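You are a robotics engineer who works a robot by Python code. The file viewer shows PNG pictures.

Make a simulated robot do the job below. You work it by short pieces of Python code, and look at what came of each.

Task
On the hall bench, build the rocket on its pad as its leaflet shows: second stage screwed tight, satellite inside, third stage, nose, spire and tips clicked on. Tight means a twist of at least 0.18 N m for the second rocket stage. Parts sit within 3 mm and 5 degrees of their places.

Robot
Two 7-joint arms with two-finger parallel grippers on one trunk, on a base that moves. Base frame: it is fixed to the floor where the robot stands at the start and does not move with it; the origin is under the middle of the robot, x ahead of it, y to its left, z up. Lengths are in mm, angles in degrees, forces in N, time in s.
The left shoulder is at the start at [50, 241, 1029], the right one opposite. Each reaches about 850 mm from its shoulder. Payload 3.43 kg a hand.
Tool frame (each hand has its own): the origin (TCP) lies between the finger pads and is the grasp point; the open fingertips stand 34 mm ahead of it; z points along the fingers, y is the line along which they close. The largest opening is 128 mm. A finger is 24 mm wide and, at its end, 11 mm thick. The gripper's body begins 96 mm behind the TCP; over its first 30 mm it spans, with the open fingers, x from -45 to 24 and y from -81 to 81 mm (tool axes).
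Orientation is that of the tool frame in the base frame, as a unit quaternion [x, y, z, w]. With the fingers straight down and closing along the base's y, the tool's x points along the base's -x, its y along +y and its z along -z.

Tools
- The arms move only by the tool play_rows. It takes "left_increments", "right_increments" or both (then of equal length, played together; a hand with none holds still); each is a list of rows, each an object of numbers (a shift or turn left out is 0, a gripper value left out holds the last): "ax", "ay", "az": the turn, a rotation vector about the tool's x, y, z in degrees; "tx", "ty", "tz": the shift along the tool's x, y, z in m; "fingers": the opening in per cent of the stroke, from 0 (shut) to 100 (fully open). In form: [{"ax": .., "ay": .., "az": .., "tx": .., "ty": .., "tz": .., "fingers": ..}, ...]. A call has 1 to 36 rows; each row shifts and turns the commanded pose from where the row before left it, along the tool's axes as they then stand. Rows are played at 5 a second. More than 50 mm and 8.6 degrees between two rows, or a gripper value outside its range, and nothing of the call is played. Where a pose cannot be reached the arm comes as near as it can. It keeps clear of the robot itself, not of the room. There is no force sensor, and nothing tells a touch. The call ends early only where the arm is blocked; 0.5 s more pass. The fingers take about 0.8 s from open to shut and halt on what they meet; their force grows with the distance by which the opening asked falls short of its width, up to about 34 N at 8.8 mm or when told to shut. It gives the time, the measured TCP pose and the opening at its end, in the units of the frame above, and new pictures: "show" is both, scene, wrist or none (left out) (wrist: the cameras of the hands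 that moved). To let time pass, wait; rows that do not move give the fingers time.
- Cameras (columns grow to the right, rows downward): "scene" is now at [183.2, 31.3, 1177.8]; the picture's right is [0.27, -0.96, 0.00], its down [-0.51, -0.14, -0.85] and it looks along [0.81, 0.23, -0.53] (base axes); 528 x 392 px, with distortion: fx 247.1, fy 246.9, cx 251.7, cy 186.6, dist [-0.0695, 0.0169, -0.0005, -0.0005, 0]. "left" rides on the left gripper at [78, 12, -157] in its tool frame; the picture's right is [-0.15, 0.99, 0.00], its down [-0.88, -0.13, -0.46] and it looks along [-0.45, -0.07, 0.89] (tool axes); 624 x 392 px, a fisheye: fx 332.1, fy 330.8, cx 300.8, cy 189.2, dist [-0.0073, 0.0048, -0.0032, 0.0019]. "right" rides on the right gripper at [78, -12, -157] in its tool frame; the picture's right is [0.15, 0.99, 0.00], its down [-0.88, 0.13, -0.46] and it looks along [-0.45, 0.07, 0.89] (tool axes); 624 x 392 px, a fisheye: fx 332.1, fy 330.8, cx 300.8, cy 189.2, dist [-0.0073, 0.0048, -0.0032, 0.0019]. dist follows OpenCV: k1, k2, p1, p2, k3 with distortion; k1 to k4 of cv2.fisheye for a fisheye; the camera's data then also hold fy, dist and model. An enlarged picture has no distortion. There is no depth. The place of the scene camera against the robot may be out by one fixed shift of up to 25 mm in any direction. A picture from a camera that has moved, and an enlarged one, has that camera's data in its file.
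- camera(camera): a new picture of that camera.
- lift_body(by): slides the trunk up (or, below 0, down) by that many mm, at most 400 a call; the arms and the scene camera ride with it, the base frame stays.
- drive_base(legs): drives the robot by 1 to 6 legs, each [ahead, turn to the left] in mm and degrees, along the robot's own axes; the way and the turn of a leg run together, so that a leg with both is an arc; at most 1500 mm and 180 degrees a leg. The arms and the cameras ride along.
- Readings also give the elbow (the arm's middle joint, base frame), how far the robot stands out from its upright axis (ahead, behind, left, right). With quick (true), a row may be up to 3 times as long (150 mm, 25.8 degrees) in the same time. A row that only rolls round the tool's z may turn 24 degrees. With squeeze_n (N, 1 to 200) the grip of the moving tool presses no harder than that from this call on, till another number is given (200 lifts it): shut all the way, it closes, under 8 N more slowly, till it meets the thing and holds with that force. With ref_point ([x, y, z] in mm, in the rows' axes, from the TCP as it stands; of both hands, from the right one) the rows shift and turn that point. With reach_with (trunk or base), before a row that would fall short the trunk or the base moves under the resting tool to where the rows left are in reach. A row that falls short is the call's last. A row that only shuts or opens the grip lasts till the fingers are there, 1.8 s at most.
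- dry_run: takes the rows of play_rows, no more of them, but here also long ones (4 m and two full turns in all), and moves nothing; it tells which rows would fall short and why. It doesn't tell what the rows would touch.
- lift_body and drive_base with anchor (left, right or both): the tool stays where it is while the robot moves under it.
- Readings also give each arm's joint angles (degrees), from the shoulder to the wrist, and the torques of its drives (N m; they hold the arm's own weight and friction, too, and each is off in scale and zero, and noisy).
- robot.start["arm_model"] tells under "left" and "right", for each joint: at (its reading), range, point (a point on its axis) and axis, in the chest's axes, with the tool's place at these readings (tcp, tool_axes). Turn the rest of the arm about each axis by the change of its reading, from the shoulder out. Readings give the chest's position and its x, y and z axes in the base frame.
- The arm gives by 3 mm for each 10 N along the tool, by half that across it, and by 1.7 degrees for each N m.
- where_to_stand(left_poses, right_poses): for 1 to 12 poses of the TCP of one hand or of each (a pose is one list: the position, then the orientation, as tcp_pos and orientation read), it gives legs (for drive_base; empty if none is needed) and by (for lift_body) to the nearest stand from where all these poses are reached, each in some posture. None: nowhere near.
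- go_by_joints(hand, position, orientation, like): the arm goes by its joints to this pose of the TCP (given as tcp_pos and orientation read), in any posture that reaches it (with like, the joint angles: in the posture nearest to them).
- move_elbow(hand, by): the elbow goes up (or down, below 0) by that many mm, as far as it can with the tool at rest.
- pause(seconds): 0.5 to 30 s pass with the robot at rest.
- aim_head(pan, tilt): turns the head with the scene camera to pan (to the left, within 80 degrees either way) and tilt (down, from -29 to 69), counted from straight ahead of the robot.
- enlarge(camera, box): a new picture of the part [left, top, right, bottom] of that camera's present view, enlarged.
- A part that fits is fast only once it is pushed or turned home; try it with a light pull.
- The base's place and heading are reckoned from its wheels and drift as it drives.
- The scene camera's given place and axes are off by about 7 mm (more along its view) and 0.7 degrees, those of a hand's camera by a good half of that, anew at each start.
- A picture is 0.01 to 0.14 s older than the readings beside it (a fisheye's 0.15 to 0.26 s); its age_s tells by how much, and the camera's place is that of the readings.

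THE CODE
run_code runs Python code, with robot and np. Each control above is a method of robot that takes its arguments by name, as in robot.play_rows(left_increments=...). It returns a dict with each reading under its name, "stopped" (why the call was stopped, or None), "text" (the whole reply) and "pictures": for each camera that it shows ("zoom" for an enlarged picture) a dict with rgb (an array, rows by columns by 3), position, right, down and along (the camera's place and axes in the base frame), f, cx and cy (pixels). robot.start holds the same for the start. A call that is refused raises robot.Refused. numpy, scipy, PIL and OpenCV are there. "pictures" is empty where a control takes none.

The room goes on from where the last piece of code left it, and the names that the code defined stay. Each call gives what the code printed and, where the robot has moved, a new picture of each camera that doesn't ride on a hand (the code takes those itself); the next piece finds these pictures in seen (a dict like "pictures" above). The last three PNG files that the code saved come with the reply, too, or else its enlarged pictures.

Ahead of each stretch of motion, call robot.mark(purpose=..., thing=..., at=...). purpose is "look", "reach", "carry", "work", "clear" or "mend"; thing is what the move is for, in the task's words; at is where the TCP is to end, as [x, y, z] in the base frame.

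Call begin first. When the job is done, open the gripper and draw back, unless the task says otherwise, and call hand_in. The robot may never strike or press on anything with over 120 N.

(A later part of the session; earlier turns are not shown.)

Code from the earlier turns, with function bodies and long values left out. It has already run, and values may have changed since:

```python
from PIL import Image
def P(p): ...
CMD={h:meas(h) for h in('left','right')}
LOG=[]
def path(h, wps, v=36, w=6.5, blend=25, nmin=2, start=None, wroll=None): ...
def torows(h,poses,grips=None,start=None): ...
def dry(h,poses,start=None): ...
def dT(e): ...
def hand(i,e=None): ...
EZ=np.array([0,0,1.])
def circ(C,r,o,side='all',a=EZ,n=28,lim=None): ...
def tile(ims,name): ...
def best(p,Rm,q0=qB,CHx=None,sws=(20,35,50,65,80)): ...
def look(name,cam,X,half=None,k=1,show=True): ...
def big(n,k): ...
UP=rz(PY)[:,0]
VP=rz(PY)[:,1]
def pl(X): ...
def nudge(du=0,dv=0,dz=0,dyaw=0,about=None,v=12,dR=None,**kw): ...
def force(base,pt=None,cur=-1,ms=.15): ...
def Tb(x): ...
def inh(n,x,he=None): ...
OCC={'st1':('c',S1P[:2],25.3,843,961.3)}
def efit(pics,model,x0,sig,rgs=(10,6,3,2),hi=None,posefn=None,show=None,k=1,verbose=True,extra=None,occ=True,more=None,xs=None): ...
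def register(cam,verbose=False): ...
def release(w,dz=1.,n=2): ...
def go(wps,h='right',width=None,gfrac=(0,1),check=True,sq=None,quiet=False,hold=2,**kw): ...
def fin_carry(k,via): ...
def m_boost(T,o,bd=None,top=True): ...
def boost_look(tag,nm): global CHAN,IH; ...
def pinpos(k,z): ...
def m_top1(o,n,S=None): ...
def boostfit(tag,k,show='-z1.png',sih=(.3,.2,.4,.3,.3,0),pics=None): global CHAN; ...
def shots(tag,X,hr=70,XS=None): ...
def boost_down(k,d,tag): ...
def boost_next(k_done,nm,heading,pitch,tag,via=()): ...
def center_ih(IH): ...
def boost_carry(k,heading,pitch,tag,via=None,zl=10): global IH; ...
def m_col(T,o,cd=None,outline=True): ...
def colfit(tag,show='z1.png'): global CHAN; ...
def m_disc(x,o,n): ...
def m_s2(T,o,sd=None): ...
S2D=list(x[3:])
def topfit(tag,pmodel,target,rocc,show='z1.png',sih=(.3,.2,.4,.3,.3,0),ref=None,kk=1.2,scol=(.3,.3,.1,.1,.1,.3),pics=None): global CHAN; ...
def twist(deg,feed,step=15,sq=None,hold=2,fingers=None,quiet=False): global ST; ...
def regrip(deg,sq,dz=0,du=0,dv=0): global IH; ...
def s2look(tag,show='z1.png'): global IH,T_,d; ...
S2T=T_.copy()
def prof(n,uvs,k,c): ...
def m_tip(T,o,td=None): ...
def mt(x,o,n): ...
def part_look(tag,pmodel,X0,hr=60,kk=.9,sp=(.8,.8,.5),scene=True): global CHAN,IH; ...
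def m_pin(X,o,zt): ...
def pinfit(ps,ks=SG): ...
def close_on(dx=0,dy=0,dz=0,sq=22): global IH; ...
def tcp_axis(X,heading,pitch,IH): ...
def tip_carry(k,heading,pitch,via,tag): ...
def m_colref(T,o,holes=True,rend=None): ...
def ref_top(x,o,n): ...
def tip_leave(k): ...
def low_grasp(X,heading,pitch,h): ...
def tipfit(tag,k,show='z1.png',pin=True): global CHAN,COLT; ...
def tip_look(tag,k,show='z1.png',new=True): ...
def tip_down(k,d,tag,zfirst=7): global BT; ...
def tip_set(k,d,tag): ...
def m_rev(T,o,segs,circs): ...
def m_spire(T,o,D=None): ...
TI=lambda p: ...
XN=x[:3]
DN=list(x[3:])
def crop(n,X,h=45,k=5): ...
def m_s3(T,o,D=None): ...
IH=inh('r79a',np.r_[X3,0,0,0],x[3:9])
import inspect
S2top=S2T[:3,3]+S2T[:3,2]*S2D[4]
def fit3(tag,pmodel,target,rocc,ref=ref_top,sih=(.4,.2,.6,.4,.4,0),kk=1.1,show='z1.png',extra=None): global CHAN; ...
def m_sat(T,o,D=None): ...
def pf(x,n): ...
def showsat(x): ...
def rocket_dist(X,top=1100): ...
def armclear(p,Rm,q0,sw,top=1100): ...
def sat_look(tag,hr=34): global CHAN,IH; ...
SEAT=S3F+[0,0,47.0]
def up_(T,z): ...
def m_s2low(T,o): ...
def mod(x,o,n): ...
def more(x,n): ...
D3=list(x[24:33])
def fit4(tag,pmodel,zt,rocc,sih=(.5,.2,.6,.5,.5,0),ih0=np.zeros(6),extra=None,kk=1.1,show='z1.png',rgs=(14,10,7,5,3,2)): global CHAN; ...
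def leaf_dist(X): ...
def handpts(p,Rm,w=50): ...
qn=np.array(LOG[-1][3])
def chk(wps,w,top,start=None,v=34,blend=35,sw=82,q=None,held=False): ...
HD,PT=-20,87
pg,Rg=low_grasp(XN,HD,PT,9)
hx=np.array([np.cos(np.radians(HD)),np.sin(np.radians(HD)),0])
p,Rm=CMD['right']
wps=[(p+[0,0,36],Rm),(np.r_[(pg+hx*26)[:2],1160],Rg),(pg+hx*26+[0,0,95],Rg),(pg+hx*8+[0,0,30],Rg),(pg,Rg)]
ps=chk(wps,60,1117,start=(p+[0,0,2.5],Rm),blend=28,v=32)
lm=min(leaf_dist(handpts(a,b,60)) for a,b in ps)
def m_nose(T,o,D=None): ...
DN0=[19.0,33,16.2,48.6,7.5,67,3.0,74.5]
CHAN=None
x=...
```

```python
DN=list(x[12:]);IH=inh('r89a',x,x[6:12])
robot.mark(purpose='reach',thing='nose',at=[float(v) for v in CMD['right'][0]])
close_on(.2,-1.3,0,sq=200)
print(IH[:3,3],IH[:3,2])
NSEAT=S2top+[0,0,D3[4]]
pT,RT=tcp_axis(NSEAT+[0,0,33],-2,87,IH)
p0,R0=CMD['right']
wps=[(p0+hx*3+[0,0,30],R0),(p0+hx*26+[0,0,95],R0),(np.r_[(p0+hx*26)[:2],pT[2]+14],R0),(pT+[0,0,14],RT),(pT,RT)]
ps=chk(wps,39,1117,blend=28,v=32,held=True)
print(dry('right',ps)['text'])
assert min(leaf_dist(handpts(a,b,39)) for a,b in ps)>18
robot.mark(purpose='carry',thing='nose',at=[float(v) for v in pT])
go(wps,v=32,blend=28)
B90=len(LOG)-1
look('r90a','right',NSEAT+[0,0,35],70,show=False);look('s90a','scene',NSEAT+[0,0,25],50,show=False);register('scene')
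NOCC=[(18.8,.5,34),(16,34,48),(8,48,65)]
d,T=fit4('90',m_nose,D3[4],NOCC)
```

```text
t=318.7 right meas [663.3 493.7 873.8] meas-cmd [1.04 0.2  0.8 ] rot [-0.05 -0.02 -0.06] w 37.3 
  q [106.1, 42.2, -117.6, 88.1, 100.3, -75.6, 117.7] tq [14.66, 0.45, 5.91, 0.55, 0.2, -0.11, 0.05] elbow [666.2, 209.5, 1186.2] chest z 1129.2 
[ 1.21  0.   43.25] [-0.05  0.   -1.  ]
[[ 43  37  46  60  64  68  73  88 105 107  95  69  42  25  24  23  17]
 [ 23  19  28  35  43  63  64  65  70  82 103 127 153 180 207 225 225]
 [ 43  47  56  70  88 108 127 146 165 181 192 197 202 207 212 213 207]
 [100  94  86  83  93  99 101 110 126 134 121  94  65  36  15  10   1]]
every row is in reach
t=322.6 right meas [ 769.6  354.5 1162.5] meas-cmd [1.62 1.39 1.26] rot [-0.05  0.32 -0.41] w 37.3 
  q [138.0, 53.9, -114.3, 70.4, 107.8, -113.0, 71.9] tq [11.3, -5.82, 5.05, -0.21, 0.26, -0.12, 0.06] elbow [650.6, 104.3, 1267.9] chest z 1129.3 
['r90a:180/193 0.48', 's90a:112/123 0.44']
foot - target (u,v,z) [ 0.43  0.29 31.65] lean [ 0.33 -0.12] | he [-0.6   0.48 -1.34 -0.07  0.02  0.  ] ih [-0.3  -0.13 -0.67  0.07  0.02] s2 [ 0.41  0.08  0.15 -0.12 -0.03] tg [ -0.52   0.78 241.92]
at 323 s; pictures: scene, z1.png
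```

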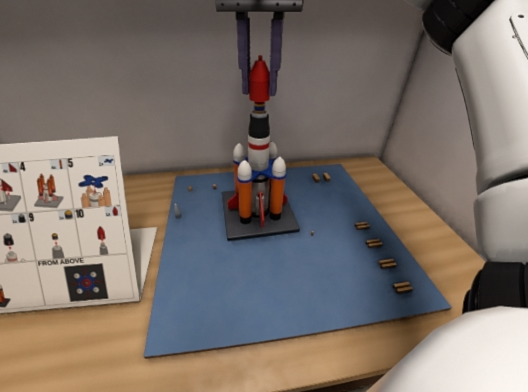

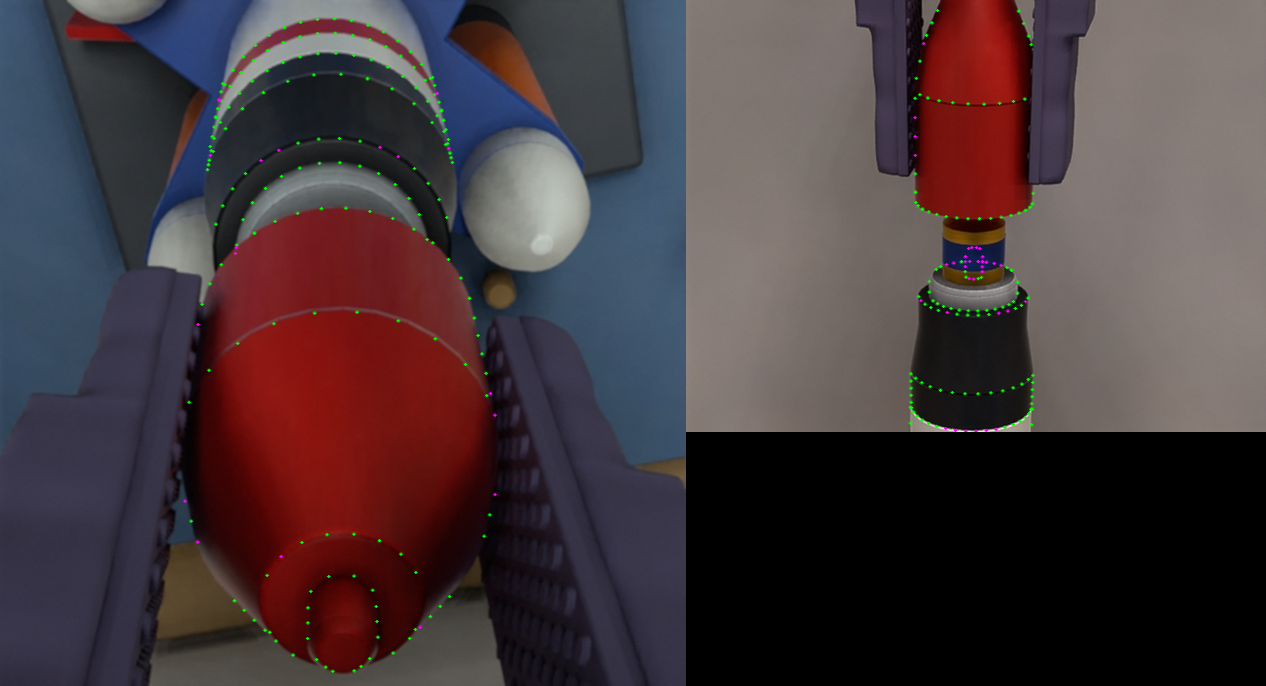

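```python
OCC['sat']=('c',S2top[:2],10,1091.5,1109)
ihn=fit4.x[6:12].copy()
robot.mark(purpose='carry',thing='nose',at=[float(v) for v in CMD['right'][0]-EZ*23])
nudge(du=-.2,dv=-.1,dz=-23,v=8)
force([B90],NSEAT)
look('r91a','right',NSEAT+[0,0,20],70,show=False);look('s91a','scene',NSEAT+[0,0,10],50,show=False);register('scene')
d,T=fit4('91',m_nose,D3[4],NOCC,ih0=ihn)
```

```text
t=324.1 right meas [ 767.7  353.4 1139.5] meas-cmd [-0.13  0.45  1.26] rot [-0.05  0.32 -0.41] w 37.3 
  q [136.6, 56.5, -114.2, 74.6, 107.1, -110.8, 73.7] tq [10.67, -4.86, 5.31, -0.06, 0.28, -0.01, 0.06] elbow [654.4, 97.7, 1258.7] chest z 1129.3 
force on hand (u,v,z) N [-0.17  0.07  1.33] moment [-0.11  0.01 -0.01] dtq [-0.63  0.96  0.26  0.15  0.02  0.11  0.  ]
['r91a:172/183 0.46', 's91a:139/166 0.59']
foot - target (u,v,z) [-0.9   0.09 10.  ] lean [ 0.44 -0.15] | he [-1.01  0.18 -0.23 -0.09  0.09 -0.  ] ih [-0.4  -0.2  -0.7   0.03  0.09] s2 [ 0.44  0.17  0.08 -0.1  -0.18] tg [ -0.8    0.84 241.85]
at 324 s; pictures: scene, z1.png
```

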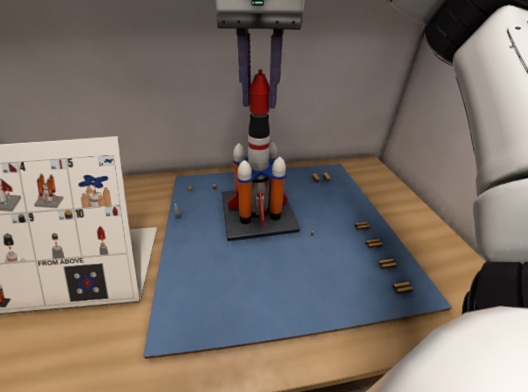

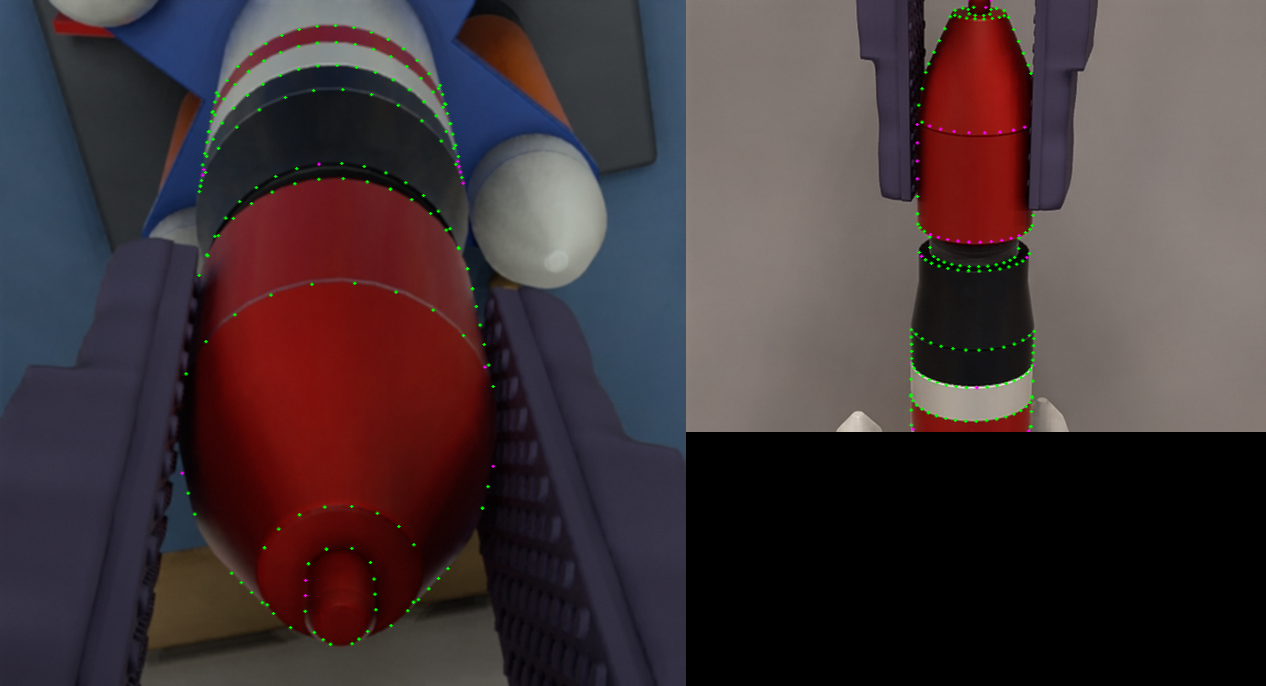

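```python
B91=len(LOG)-1
p,Rm=CMD['right'];dl=UP*.75
robot.mark(purpose='carry',thing='nose',at=[float(v) for v in p+dl-EZ*5.2])
go([(p+dl-EZ*1.2,Rm),(p+dl-EZ*5.2,Rm)],v=2.4,blend=.8,check=False)
force([B90,B91],NSEAT)
look('r92a','right',NSEAT+[0,0,20],70,show=False);look('s92a','scene',NSEAT+[0,0,15],50,show=False);register('scene')
d,T=fit4('92',m_nose,D3[4],NOCC,ih0=ihn)
```

```text
t=325.4 right meas [ 768.5  352.8 1132.7] meas-cmd [-0.04 -0.39 -0.34] rot [-0.05  0.32 -0.41] w 37.3 
  q [136.1, 57.1, -114.2, 75.6, 106.9, -110.2, 74.1] tq [11.01, -5.36, 5.32, -0.01, 0.28, -0.11, 0.0] elbow [654.9, 95.1, 1256.2] chest z 1129.3 
force on hand (u,v,z) N [ 0.17  0.08 -0.16] moment [ 0.01  0.02 -0.05] dtq [ 0.03 -0.02  0.14  0.12  0.01 -0.04 -0.06]
['r92a:165/180 0.43', 's92a:113/153 0.50']
foot - target (u,v,z) [-0.73 -0.06  3.59] lean [ 0.39 -0.12] | he [-1.    0.09 -0.36 -0.04  0.01  0.  ] ih [-0.35 -0.19 -0.68  0.01  0.09] s2 [ 0.41  0.21  0.12 -0.01  0.04] tg [ -0.39   0.68 241.89]
at 325 s; pictures: scene, z1.png
```

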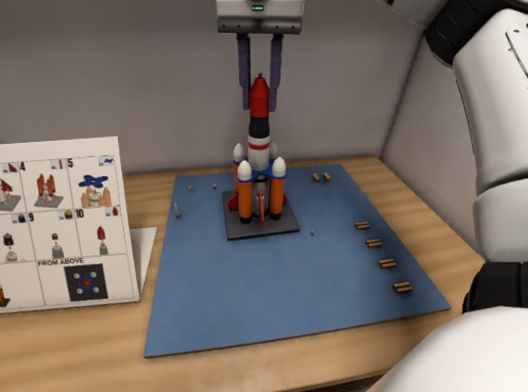

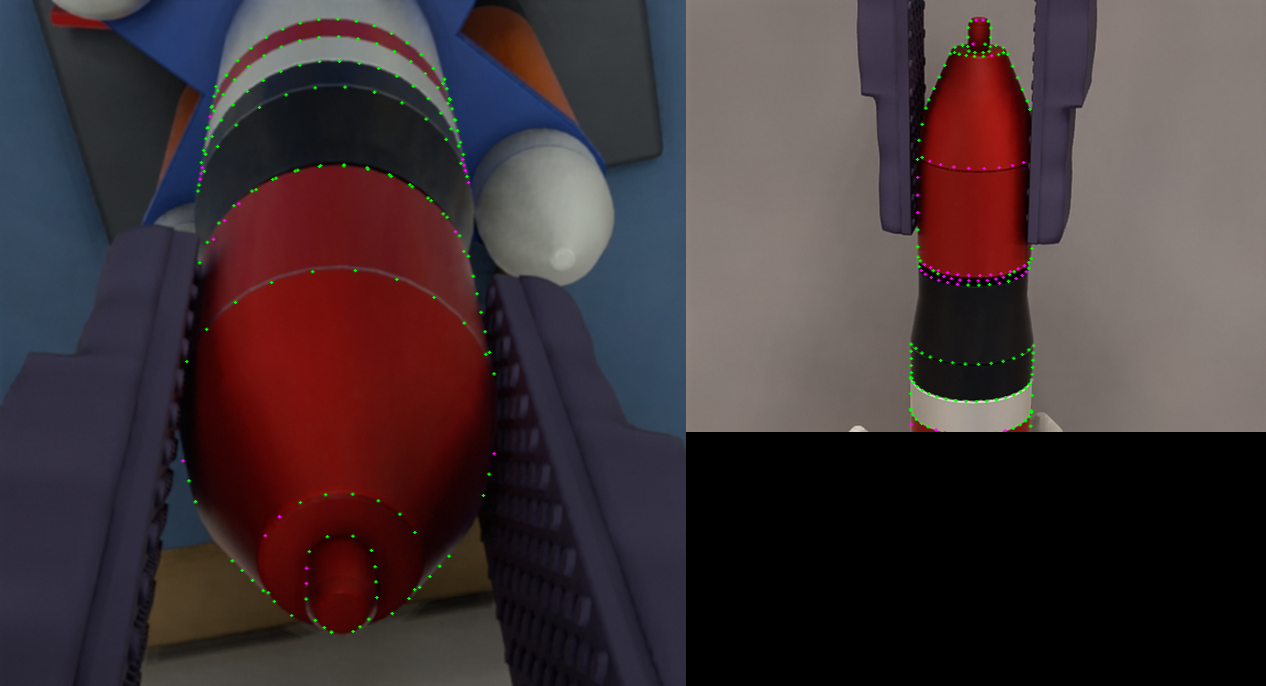

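```python
B92=len(LOG)-1
robot.mark(purpose='work',thing='nose',at=[float(v) for v in CMD['right'][0]-EZ*10.3])
nudge(du=.4,dz=-10.3,v=3)
force([B91,B92],NSEAT)
look('r93a','right',NSEAT+[0,0,20],70,show=False);look('s93a','scene',NSEAT+[0,0,15],50,show=False);register('scene')
d,T=fit4('93',m_nose,D3[4],NOCC,ih0=ihn,sih=(.6,.2,1.5,.6,.6,0))
look('s93z','scene',NSEAT+[0,0,0],24,show=False);tile([np.clip(big('s93z',1.4)*1.5,0,255).astype(np.uint8)],'z2.png')
```

```text
t=326.9 right meas [ 767.8  352.9 1130.1] meas-cmd [-1.12 -0.42  7.36] rot [ 0.17 -0.15 -0.52] w 37.3 
  q [135.7, 57.5, -114.1, 76.2, 106.4, -109.7, 74.3] tq [5.95, -3.71, 2.08, 1.21, 0.61, 0.25, 0.06] elbow [655.2, 94.0, 1254.7] chest z 1129.3 
force on hand (u,v,z) N [ 0.01 -1.46 12.49] moment [-0.    0.02  0.02] dtq [-4.89  1.4  -3.23  1.24  0.33  0.31  0.03]
['r93a:143/160 0.44', 's93a:103/139 0.48']
foot - target (u,v,z) [-0.31  0.03  0.29] lean [ 0.09 -0.  ] | he [-1.08  0.36  0.99 -0.15  0.1  -0.  ] ih [-0.42 -0.19 -0.54  0.02  0.07] s2 [ 0.56  0.19  0.15 -0.09 -0.02] tg [ -0.35   0.82 241.93]
at 327 s; pictures: scene, z1.png, z2.png
```

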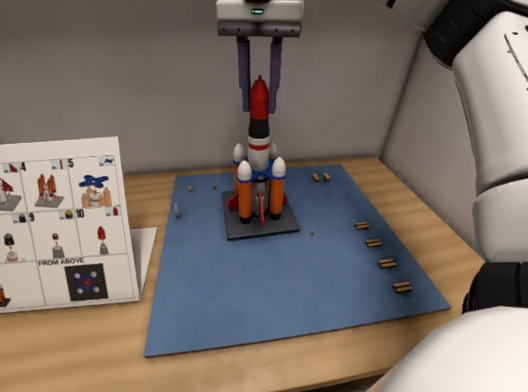

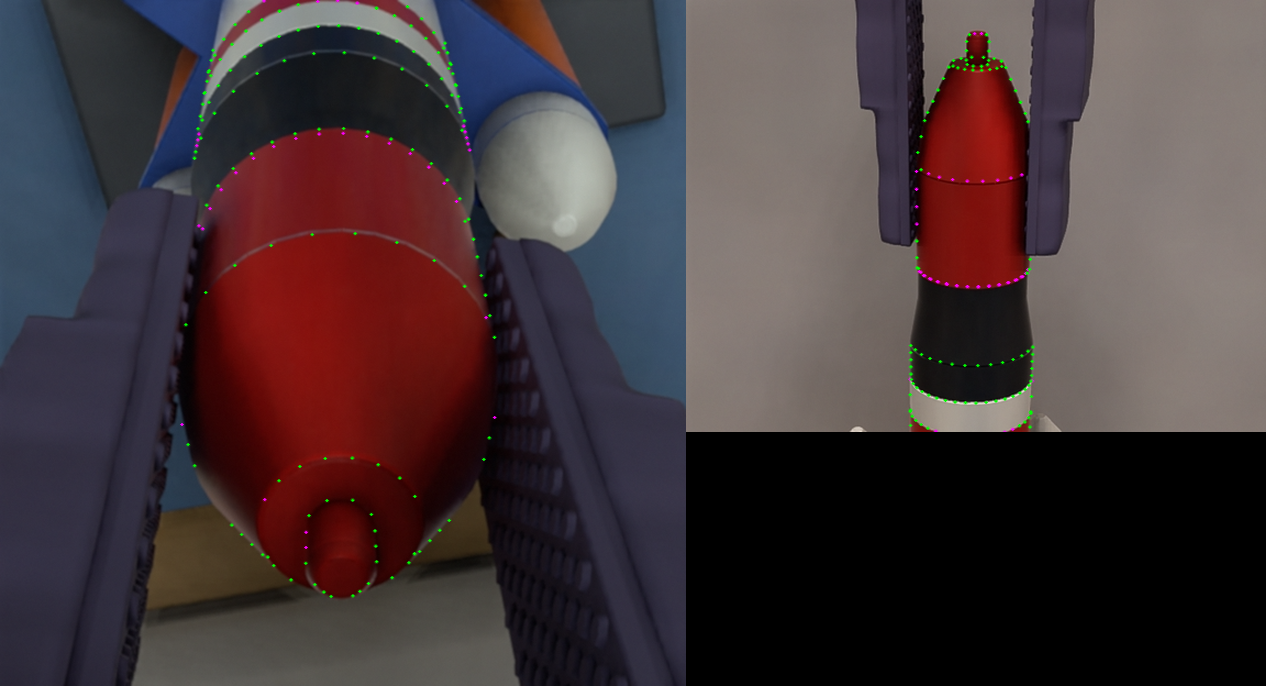

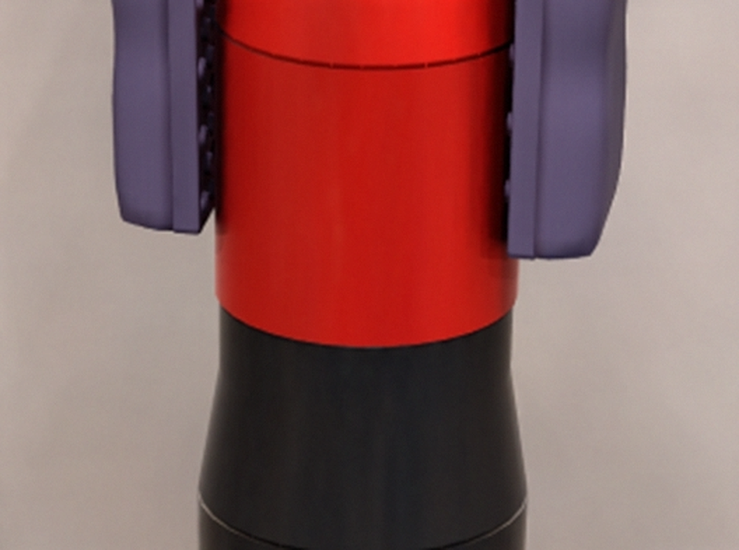

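```python
robot.mark(purpose='work',thing='nose',at=[float(v) for v in CMD['right'][0]+EZ*9.3])
nudge(dz=9.3,v=4)
force([B91,B92],NSEAT)
look('r94a','right',NSEAT+[0,0,20],70,show=False);look('s94a','scene',NSEAT+[0,0,15],50,show=False);register('scene')
d,T=fit4('94',m_nose,D3[4],NOCC,ih0=ihn,sih=(.6,.2,1.5,.6,.6,0))
look('s94z','scene',NSEAT+[0,0,0],24,show=False);tile([np.clip(big(n,1.3)*1.5,0,255).astype(np.uint8) for n in ('s93z','s94z')],'z2.png')
```

```text
t=328.2 right meas [ 769.4  353.2 1131.3] meas-cmd [ 0.48 -0.12 -0.74] rot [-0.05  0.32 -0.52] w 37.3 
  q [137.3, 56.8, -116.3, 75.4, 107.7, -109.4, 73.7] tq [11.61, -5.92, 5.4, -0.04, 0.21, -0.07, 0.04] elbow [655.0, 94.2, 1257.5] chest z 1129.2 
force on hand (u,v,z) N [ 0.03 -0.25 -1.57] moment [0.1  0.04 0.01] dtq [ 0.77 -0.81  0.09 -0.01 -0.07 -0.01  0.01]
['r94a:100/121 0.57', 's94a:101/112 0.40']
foot - target (u,v,z) [ 2.88 -0.71  2.02] lean [ 0.42 -0.08] | he [ 1.48  0.58 -0.74 -0.14  0.01  0.01] ih [-0.36 -0.15 -0.71  0.02  0.13] s2 [ 0.2   0.21  0.39 -0.03  0.  ] tg [ -0.67   0.75 242.16]
at 328 s; pictures: scene, z1.png, z2.png
```

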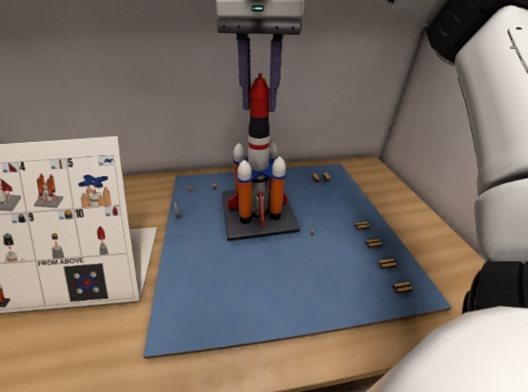

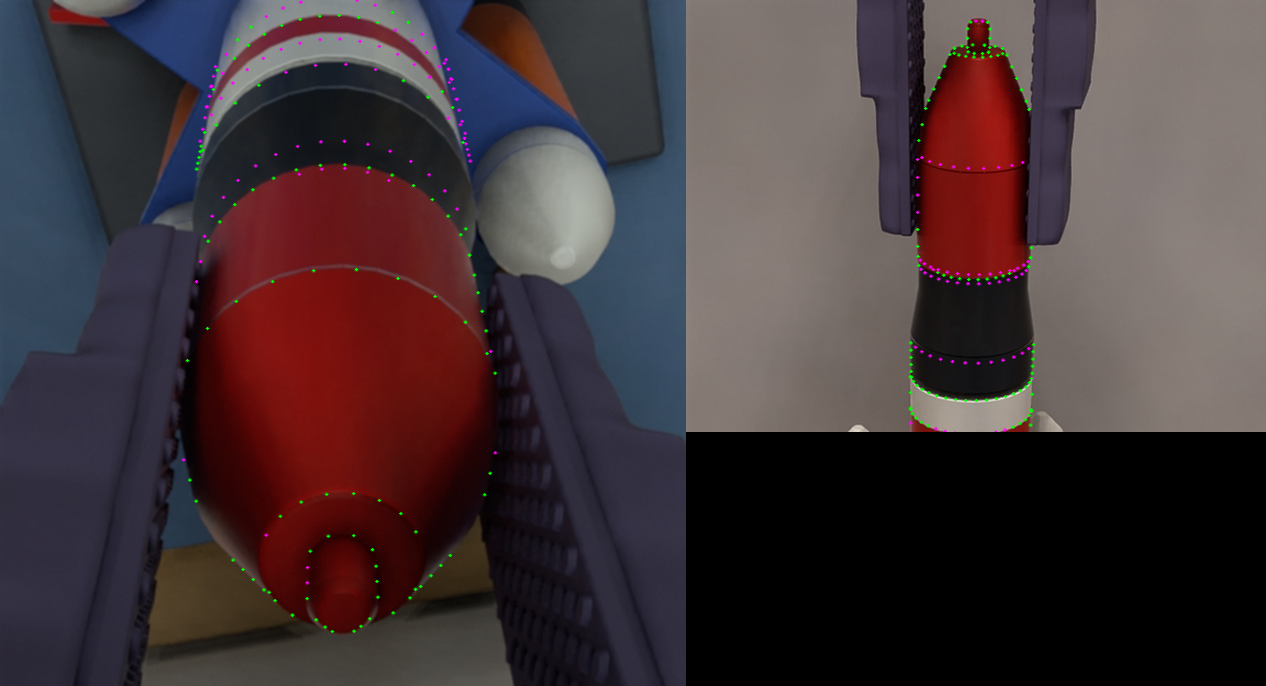

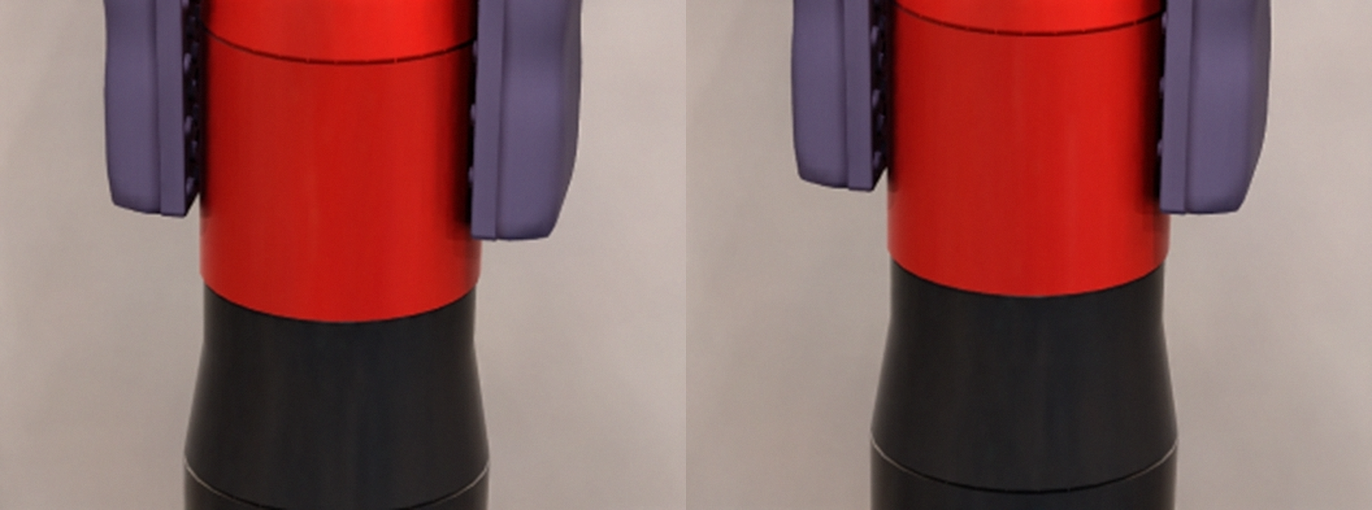

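```python
look('s94y','scene',S2top+[0,0,3],22,show=False)
g=lambda n,k=1.3:np.clip(255*(big(n,k)/255.)**.55,0,255).astype(np.uint8)
tile([g('s82z'),g('s94y')],'z1.png')
g2=lambda n:np.clip(255*(crop(n,S2top+[0,0,12],h=85,k=3)/255.)**.55,0,255).astype(np.uint8)
Image.fromarray(np.hstack([g2('s92a'),g2('s93a'),g2('s94a')])).save('z2.png')
```

```text
at 328 s; pictures: z1.png, z2.png
```

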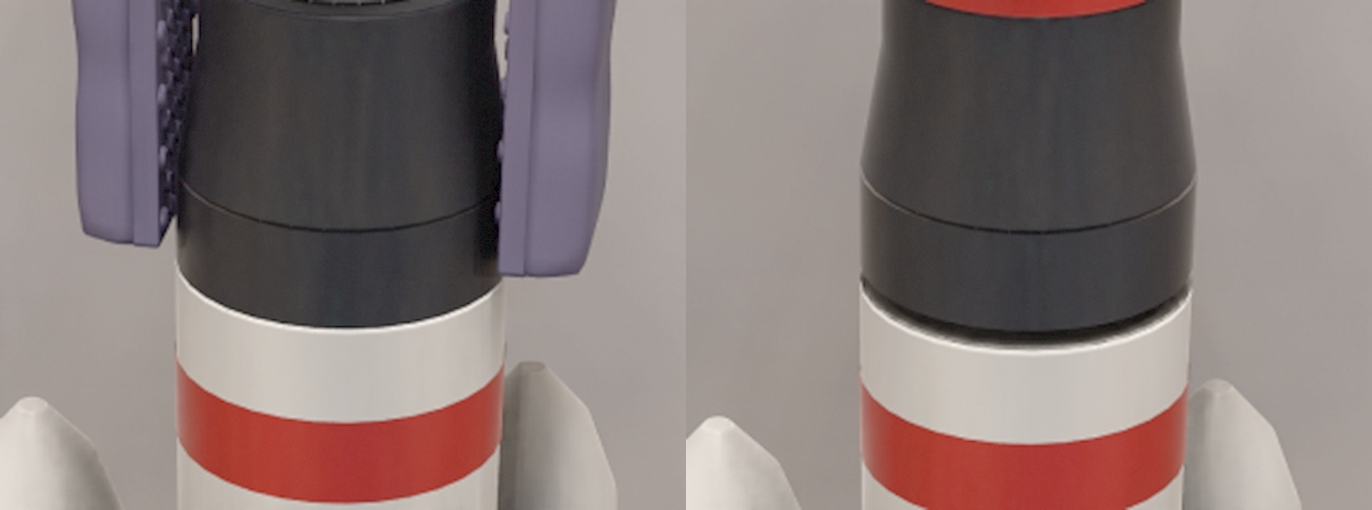

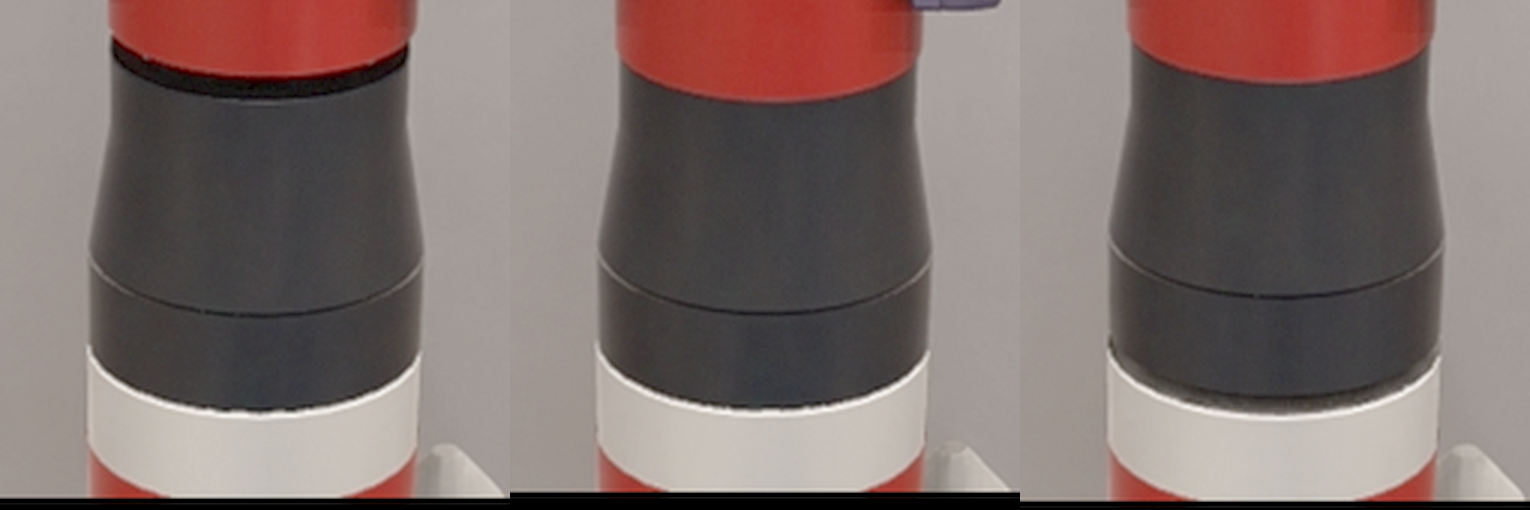

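```python
robot.mark(purpose='mend',thing='third stage',at=[float(v) for v in CMD['right'][0]+EZ*12])
nudge(dz=12,v=5)
force([B91,B92],NSEAT)
B95=len(LOG)-1
for k_ in ('s3a','s3b','s3c','sat'): OCC.pop(k_,None)
def m_s3low(T,o):
    r,zs,zc=D3[:3];return m_rev(T,o,[(r,0,r,zc,5)],[(r,0,'near',18),(r,zs,'n2',12)])
def m_upper(T,o):
    r,zs,r1,z1,r2,z2,rp,zp=DN
    return m_rev(T,o,[(r,0,r,zs,6),(r1,z1,r2,z2,5)],[(r,0,'near',16),(r2,z2,'n2',8),(rp,z2,'n2',4)])+m_s3low(up_(T,-40.2),o)
UOCC=[(21,-40,-27),(18,-27,0)]+NOCC
def fit5(tag,ih0,kk=1.1,sih=(.4,.2,.8,.5,.5,0),rgs=(12,9,6,4,3,2)):
    global CHAN
    CHAN=None;pics=['r%sa'%tag,'s%sa'%tag];hp=P(pics[0])['hp']
    Tf=lambda x:hand(hp,x[:6])@IH@dT(x[6:12])
    def mod(x,o,n):
        Ts=S2T@dT(x[12:18]);a=Ts[:3,2];return m_s2low(Ts,o)+[circ(up_(Ts,S2D[4])[:3,3],S2D[0],o,'near',a,n=18)]+m_upper(Tf(x),o)
    def more(x,n): T=Tf(x);return [('c',T[:3,3]+T[:3,2]*(a+b)/2,r,T[2,3]+a,T[2,3]+b) for r,a,b in UOCC]
    x=efit(pics,mod,np.r_[-1,.2,-.5,0,0,0,ih0,.3,.2,0,0,0,0],[.8,.8,1.,.15,.15,.15,*sih,.5,.5,.3,.25,.25,0],rgs=rgs,hi=0,show='z1.png',k=kk,verbose=1,more=more)
    T=up_(Tf(x),-40.2);Ts=S2T@dT(x[12:18]);tg=up_(Ts,S2D[4])[:3,3];d=pl(T[:3,3])-pl(tg)
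    print('st3 foot - seat (u,v,z)',d,'lean',np.degrees([T[:3,2]@UP,T[:3,2]@VP]),'| he',x[:6],'ih',x[6:11],'s2',x[12:17],'tg',pl(tg));fit5.x=x;return d,T
def shots(tag): look('r%sa'%tag,'right',NSEAT+[0,0,10],70,show=False);look('s%sa'%tag,'scene',NSEAT+[0,0,0],56,show=False);look('s%sy'%tag,'scene',S2top+[0,0,3],22,show=False);register('scene')
shots('95');d,T=fit5('95',ihn);tile([g('s95y')],'z2.png')
```

```text
t=329.5 right meas [ 767.8  353.8 1145.5] meas-cmd [-1.12  0.48  1.46] rot [-0.05  0.32 -0.52] w 37.3 
  q [137.8, 55.7, -115.6, 73.7, 107.9, -110.8, 73.2] tq [11.36, -5.72, 5.06, 0.07, 0.23, -0.11, 0.04] elbow [654.7, 94.5, 1262.9] chest z 1129.2 
force on hand (u,v,z) N [ 0.16 -0.11 -0.72] moment [0.09 0.04 0.01] dtq [ 0.52 -0.61 -0.25  0.11 -0.05 -0.05  0.01]
['r95a:140/151 0.49', 's95a:135/140 0.39']
st3 foot - seat (u,v,z) [-0.68  0.55 15.08] lean [ 0.24 -0.17] | he [-1.38  0.12 -1.31 -0.02  0.02  0.  ] ih [-0.29 -0.14 -0.58  0.02 -0.02] s2 [ 0.38  0.21 -0.1  -0.03 -0.25] tg [ -0.67   0.68 200.79]
at 330 s; pictures: scene, z1.png, z2.png
```

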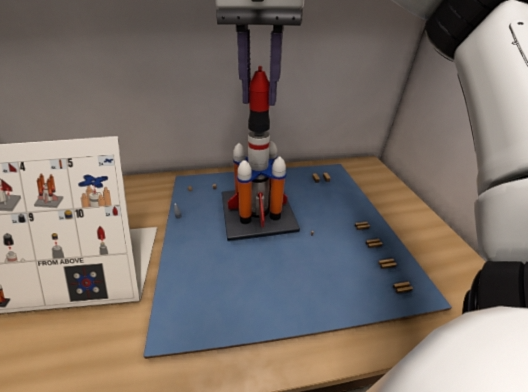

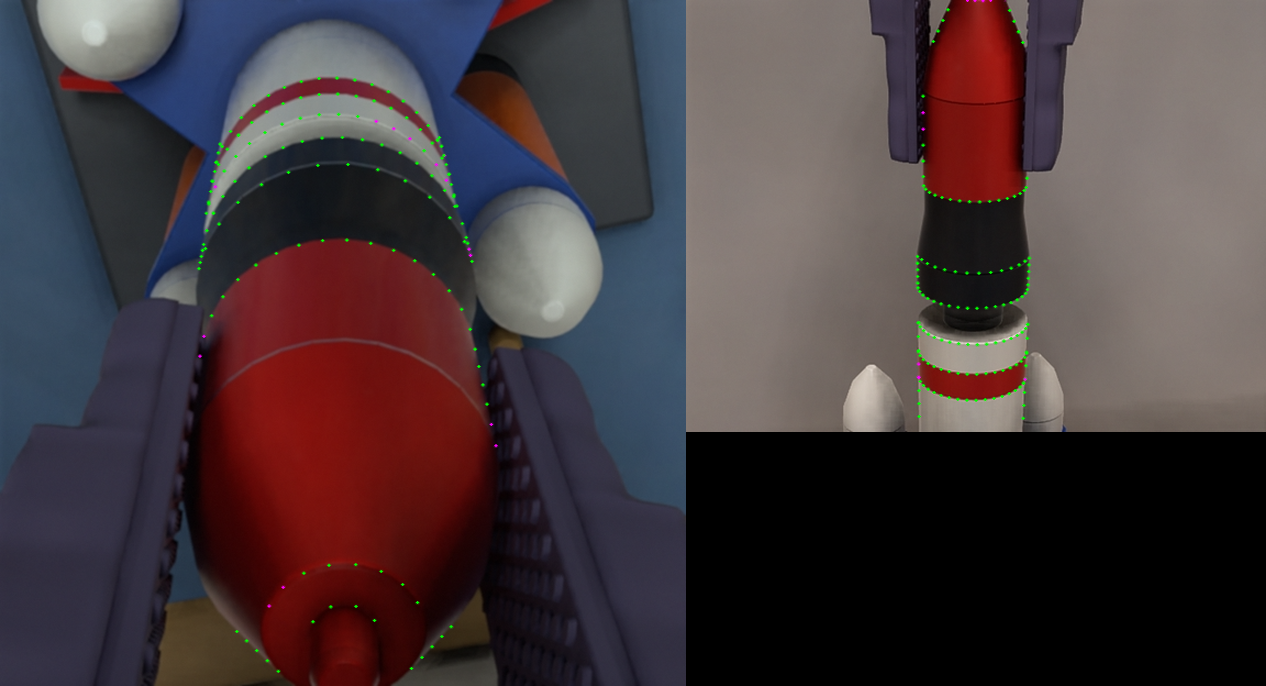

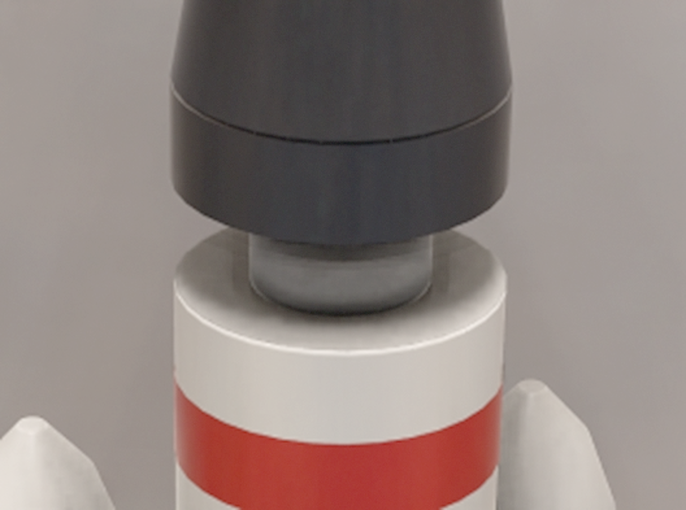

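```python
ihn=fit5.x[6:12].copy()
p,Rm=CMD['right'];dl=UP*.55-VP*.45
robot.mark(purpose='mend',thing='third stage',at=[float(v) for v in p+dl-EZ*14])
go([(p+dl-EZ*1.5,Rm),(p+dl-EZ*7.5,Rm)],v=3,blend=.8,check=False)
w=force([B95],S2top);B96=len(LOG)-1
if w[2]<4:
    nudge(dz=-6.5,v=3);force([B95,B96],S2top)
shots('96');d,T=fit5('96',ihn);tile([g('s96y')],'z2.png')
```

```text
t=330.8 right meas [ 769.3  353.7 1137.1] meas-cmd [-0.28  0.63  0.56] rot [-0.05  0.32 -0.52] w 37.3 
  q [137.2, 56.5, -115.6, 74.8, 107.6, -110.1, 73.5] tq [11.27, -5.07, 5.43, -0.48, 0.24, -0.11, -0.01] elbow [654.6, 94.9, 1256.2] chest z 1129.2 
force on hand (u,v,z) N [-0.41  0.53 -0.44] moment [-0.15 -0.11 -0.03] dtq [-0.09  0.65  0.37 -0.55  0.01  0.   -0.05]
t=332.1 right meas [ 767.9  353.5 1131.8] meas-cmd [-1.68  0.43  1.76] rot [-0.05  0.32 -0.52] w 37.3 
  q [136.6, 56.9, -115.6, 75.2, 107.4, -109.5, 73.5] tq [10.68, -5.58, 5.02, -0.38, -0.04, 0.08, 0.01] elbow [656.3, 93.5, 1257.0] chest z 1129.2 
force on hand (u,v,z) N [-1.16 -0.1   1.08] moment [ 0.05 -0.01 -0.  ] dtq [-0.63 -0.19 -0.22 -0.18 -0.27  0.19 -0.  ]
['r96a:140/151 0.53', 's96a:112/143 0.46']
st3 foot - seat (u,v,z) [ 0.08 -0.01  1.53] lean [ 0.31 -0.18] | he [-1.15  0.13 -1.62 -0.02 -0.02  0.  ] ih [-0.31 -0.14 -0.59  0.05 -0.01] s2 [ 0.48  0.27  0.1  -0.    0.13] tg [ -0.09   0.68 201.  ]
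at 332 s; pictures: scene, z1.png, z2.png
```

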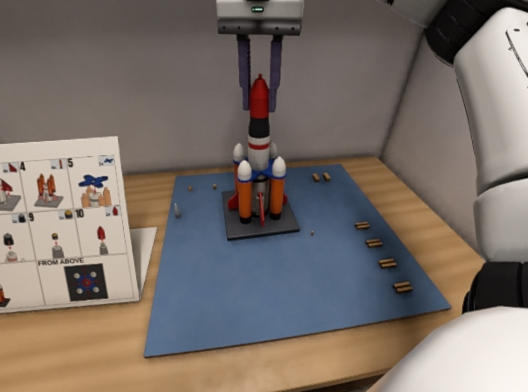

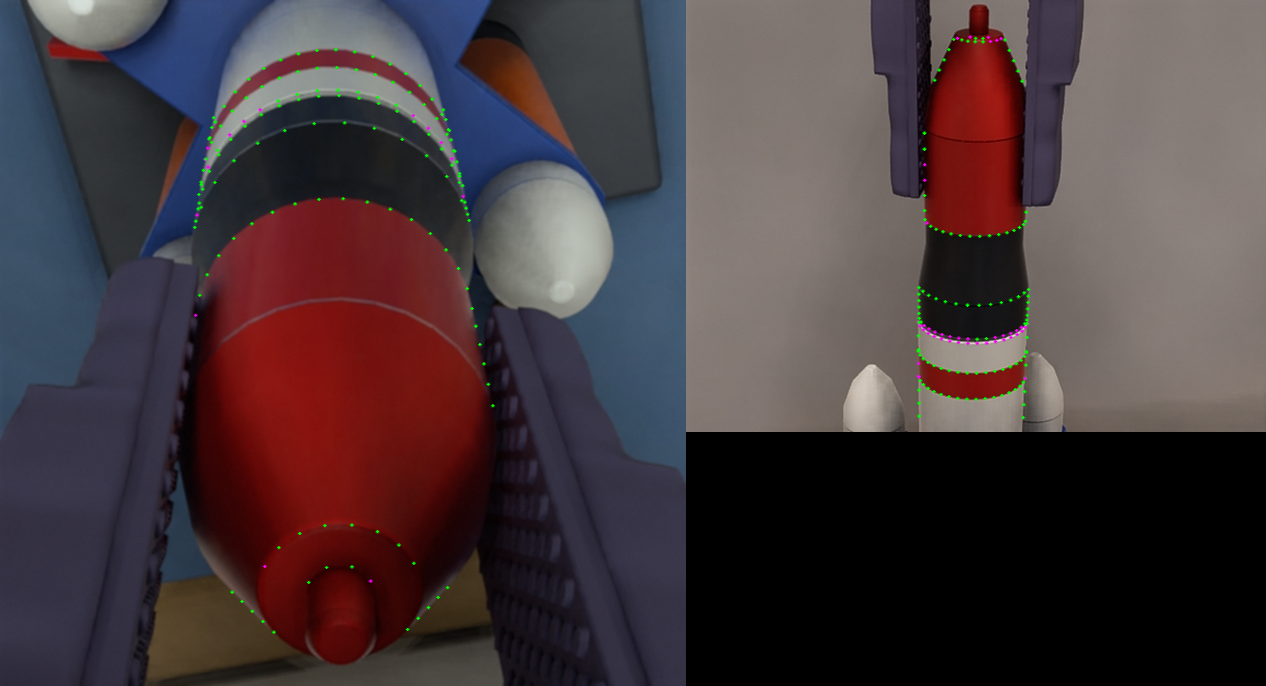

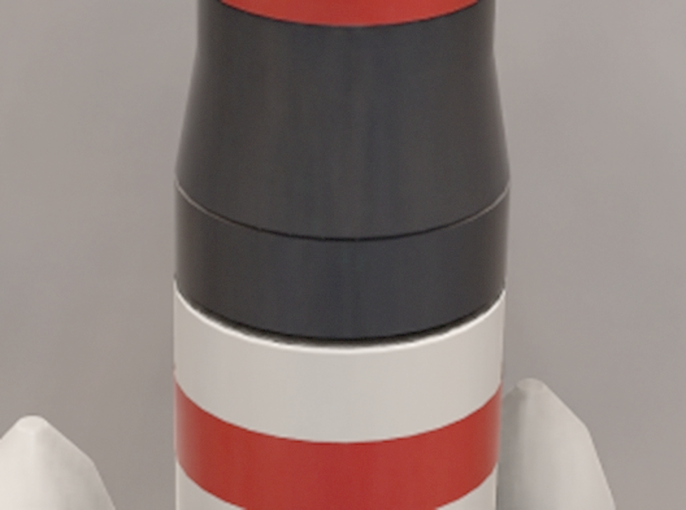

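```python
robot.mark(purpose='work',thing='third stage',at=[float(v) for v in CMD['right'][0]-EZ*15])
nudge(dz=-5,v=3);force([B95,B96],S2top)
look('s97x','scene',S2top+[0,0,3],22,show=False)
nudge(dz=-10,v=4);force([B95,B96],S2top)
shots('97');d,T=fit5('97',ihn,sih=(.5,.2,2,.6,.6,0));tile([g('s97x'),g('s97y')],'z2.png')
```

```text
t=333.2 right meas [ 768.5  353.1 1130.2] meas-cmd [-1.08  0.03  5.16] rot [-0.05  0.08 -0.52] w 37.3 
  q [136.5, 57.1, -115.6, 75.8, 107.1, -109.3, 74.0] tq [7.94, -4.54, 3.03, 0.52, 0.21, 0.18, 0.02] elbow [654.4, 91.7, 1256.5] chest z 1129.5 
force on hand (u,v,z) N [-0.77 -0.71  8.48] moment [ 0.04  0.02 -0.  ] dtq [-3.37  0.85 -2.21  0.72 -0.02  0.29  0.01]
t=334.5 right meas [ 768.5  352.4 1130.4] meas-cmd [-1.08 -0.67 15.36] rot [ 0.17 -0.38 -0.4 ] w 37.3 
  q [136.3, 57.4, -115.2, 76.3, 106.7, -109.0, 74.2] tq [0.34, -2.14, -1.42, 2.75, 1.43, 0.27, 0.04] elbow [655.9, 94.1, 1252.8] chest z 1128.3 
force on hand (u,v,z) N [ 1.71 -2.95 27.18] moment [-0.02  0.02  0.  ] dtq [-10.97   3.25  -6.66   2.96   1.19   0.38   0.03]
['r97a:125/146 0.54', 's97a:126/148 0.46']
st3 foot - seat (u,v,z) [-0.2   0.23  0.53] lean [-0.51  0.1 ] | he [-1.41  0.55  2.3  -0.05 -0.07 -0.  ] ih [-0.53 -0.29 -0.02 -0.09 -0.11] s2 [ 0.6   0.39 -0.26 -0.01  0.26] tg [  0.2    0.81 200.64]
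at 335 s; pictures: scene, z1.png, z2.png
```

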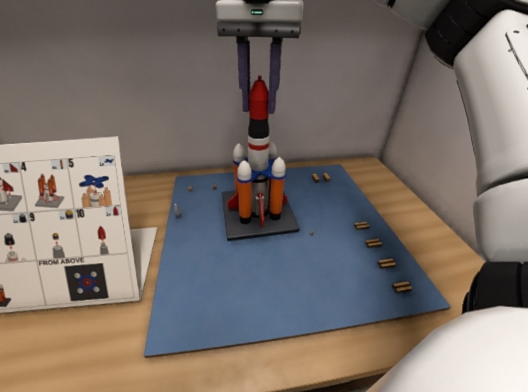

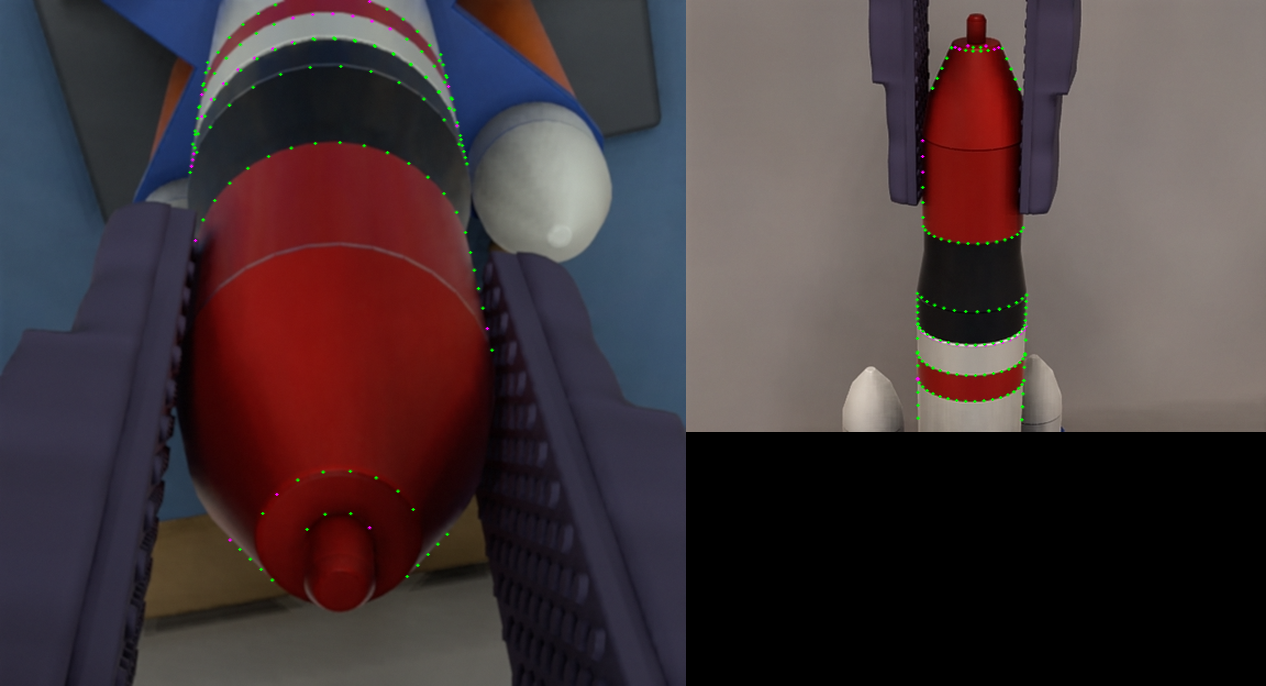

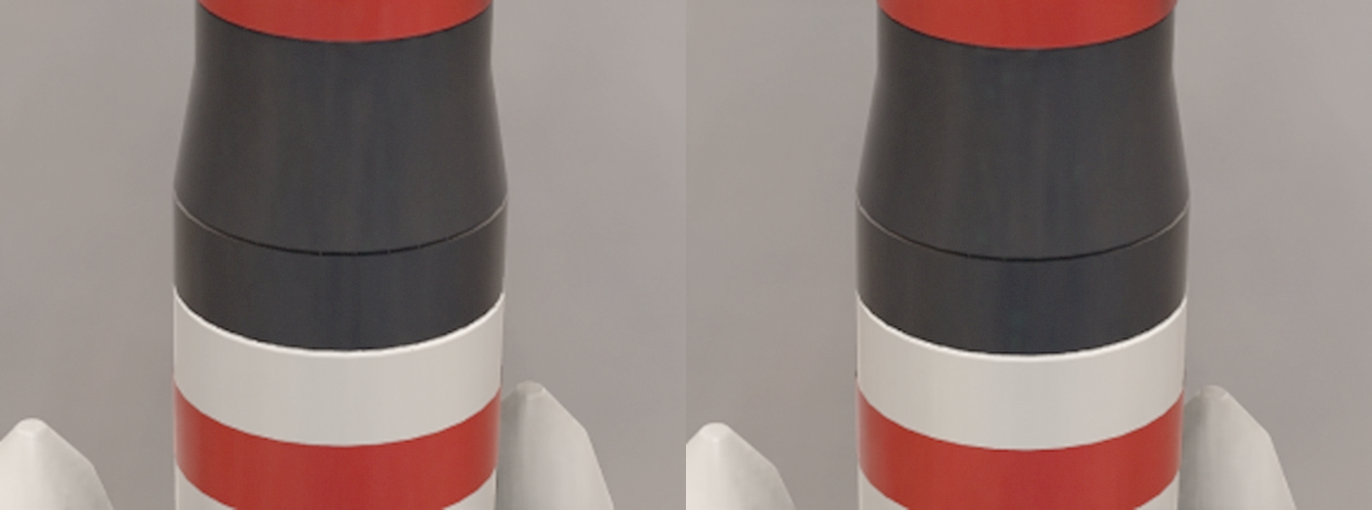

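```python
zc97=CMD['right'][0][2]+13.6
robot.mark(purpose='work',thing='third stage',at=[float(v) for v in CMD['right'][0]+EZ*15])
p,Rm=CMD['right']
go([(p+EZ*12,Rm),(p+EZ*14.9,Rm)],v=3.5,blend=1,check=False);force([B95,B96],S2top)
shots('98');d,T=fit5('98',ihn,sih=(.5,.2,2,.6,.6,0));tile([g('s97y'),g('s98y')],'z2.png')
```

```text
t=336.2 right meas [ 769.3  353.1 1131.6] meas-cmd [-0.28  0.03  1.66] rot [ 0.07  0.31 -0.4 ] w 37.3 
  q [136.2, 57.0, -114.8, 75.3, 107.0, -109.8, 73.8] tq [11.21, -5.43, 5.19, -0.19, 0.1, 0.05, 0.02] elbow [653.8, 95.2, 1256.6] chest z 1128.0 
force on hand (u,v,z) N [-0.59 -0.2   0.4 ] moment [0.02 0.02 0.  ] dtq [-0.1  -0.04 -0.05  0.01 -0.13  0.16  0.01]
['r98a:139/149 0.51', 's98a:119/146 0.46']
st3 foot - seat (u,v,z) [-0.1  -0.09  1.75] lean [ 0.28 -0.01] | he [-1.13  0.29 -1.3  -0.02 -0.03  0.  ] ih [-0.35 -0.22 -0.43 -0.12 -0.03] s2 [ 0.36  0.2  -0.02 -0.03  0.1 ] tg [ -0.25   0.66 200.88]
at 336 s; pictures: scene, z1.png, z2.png
```

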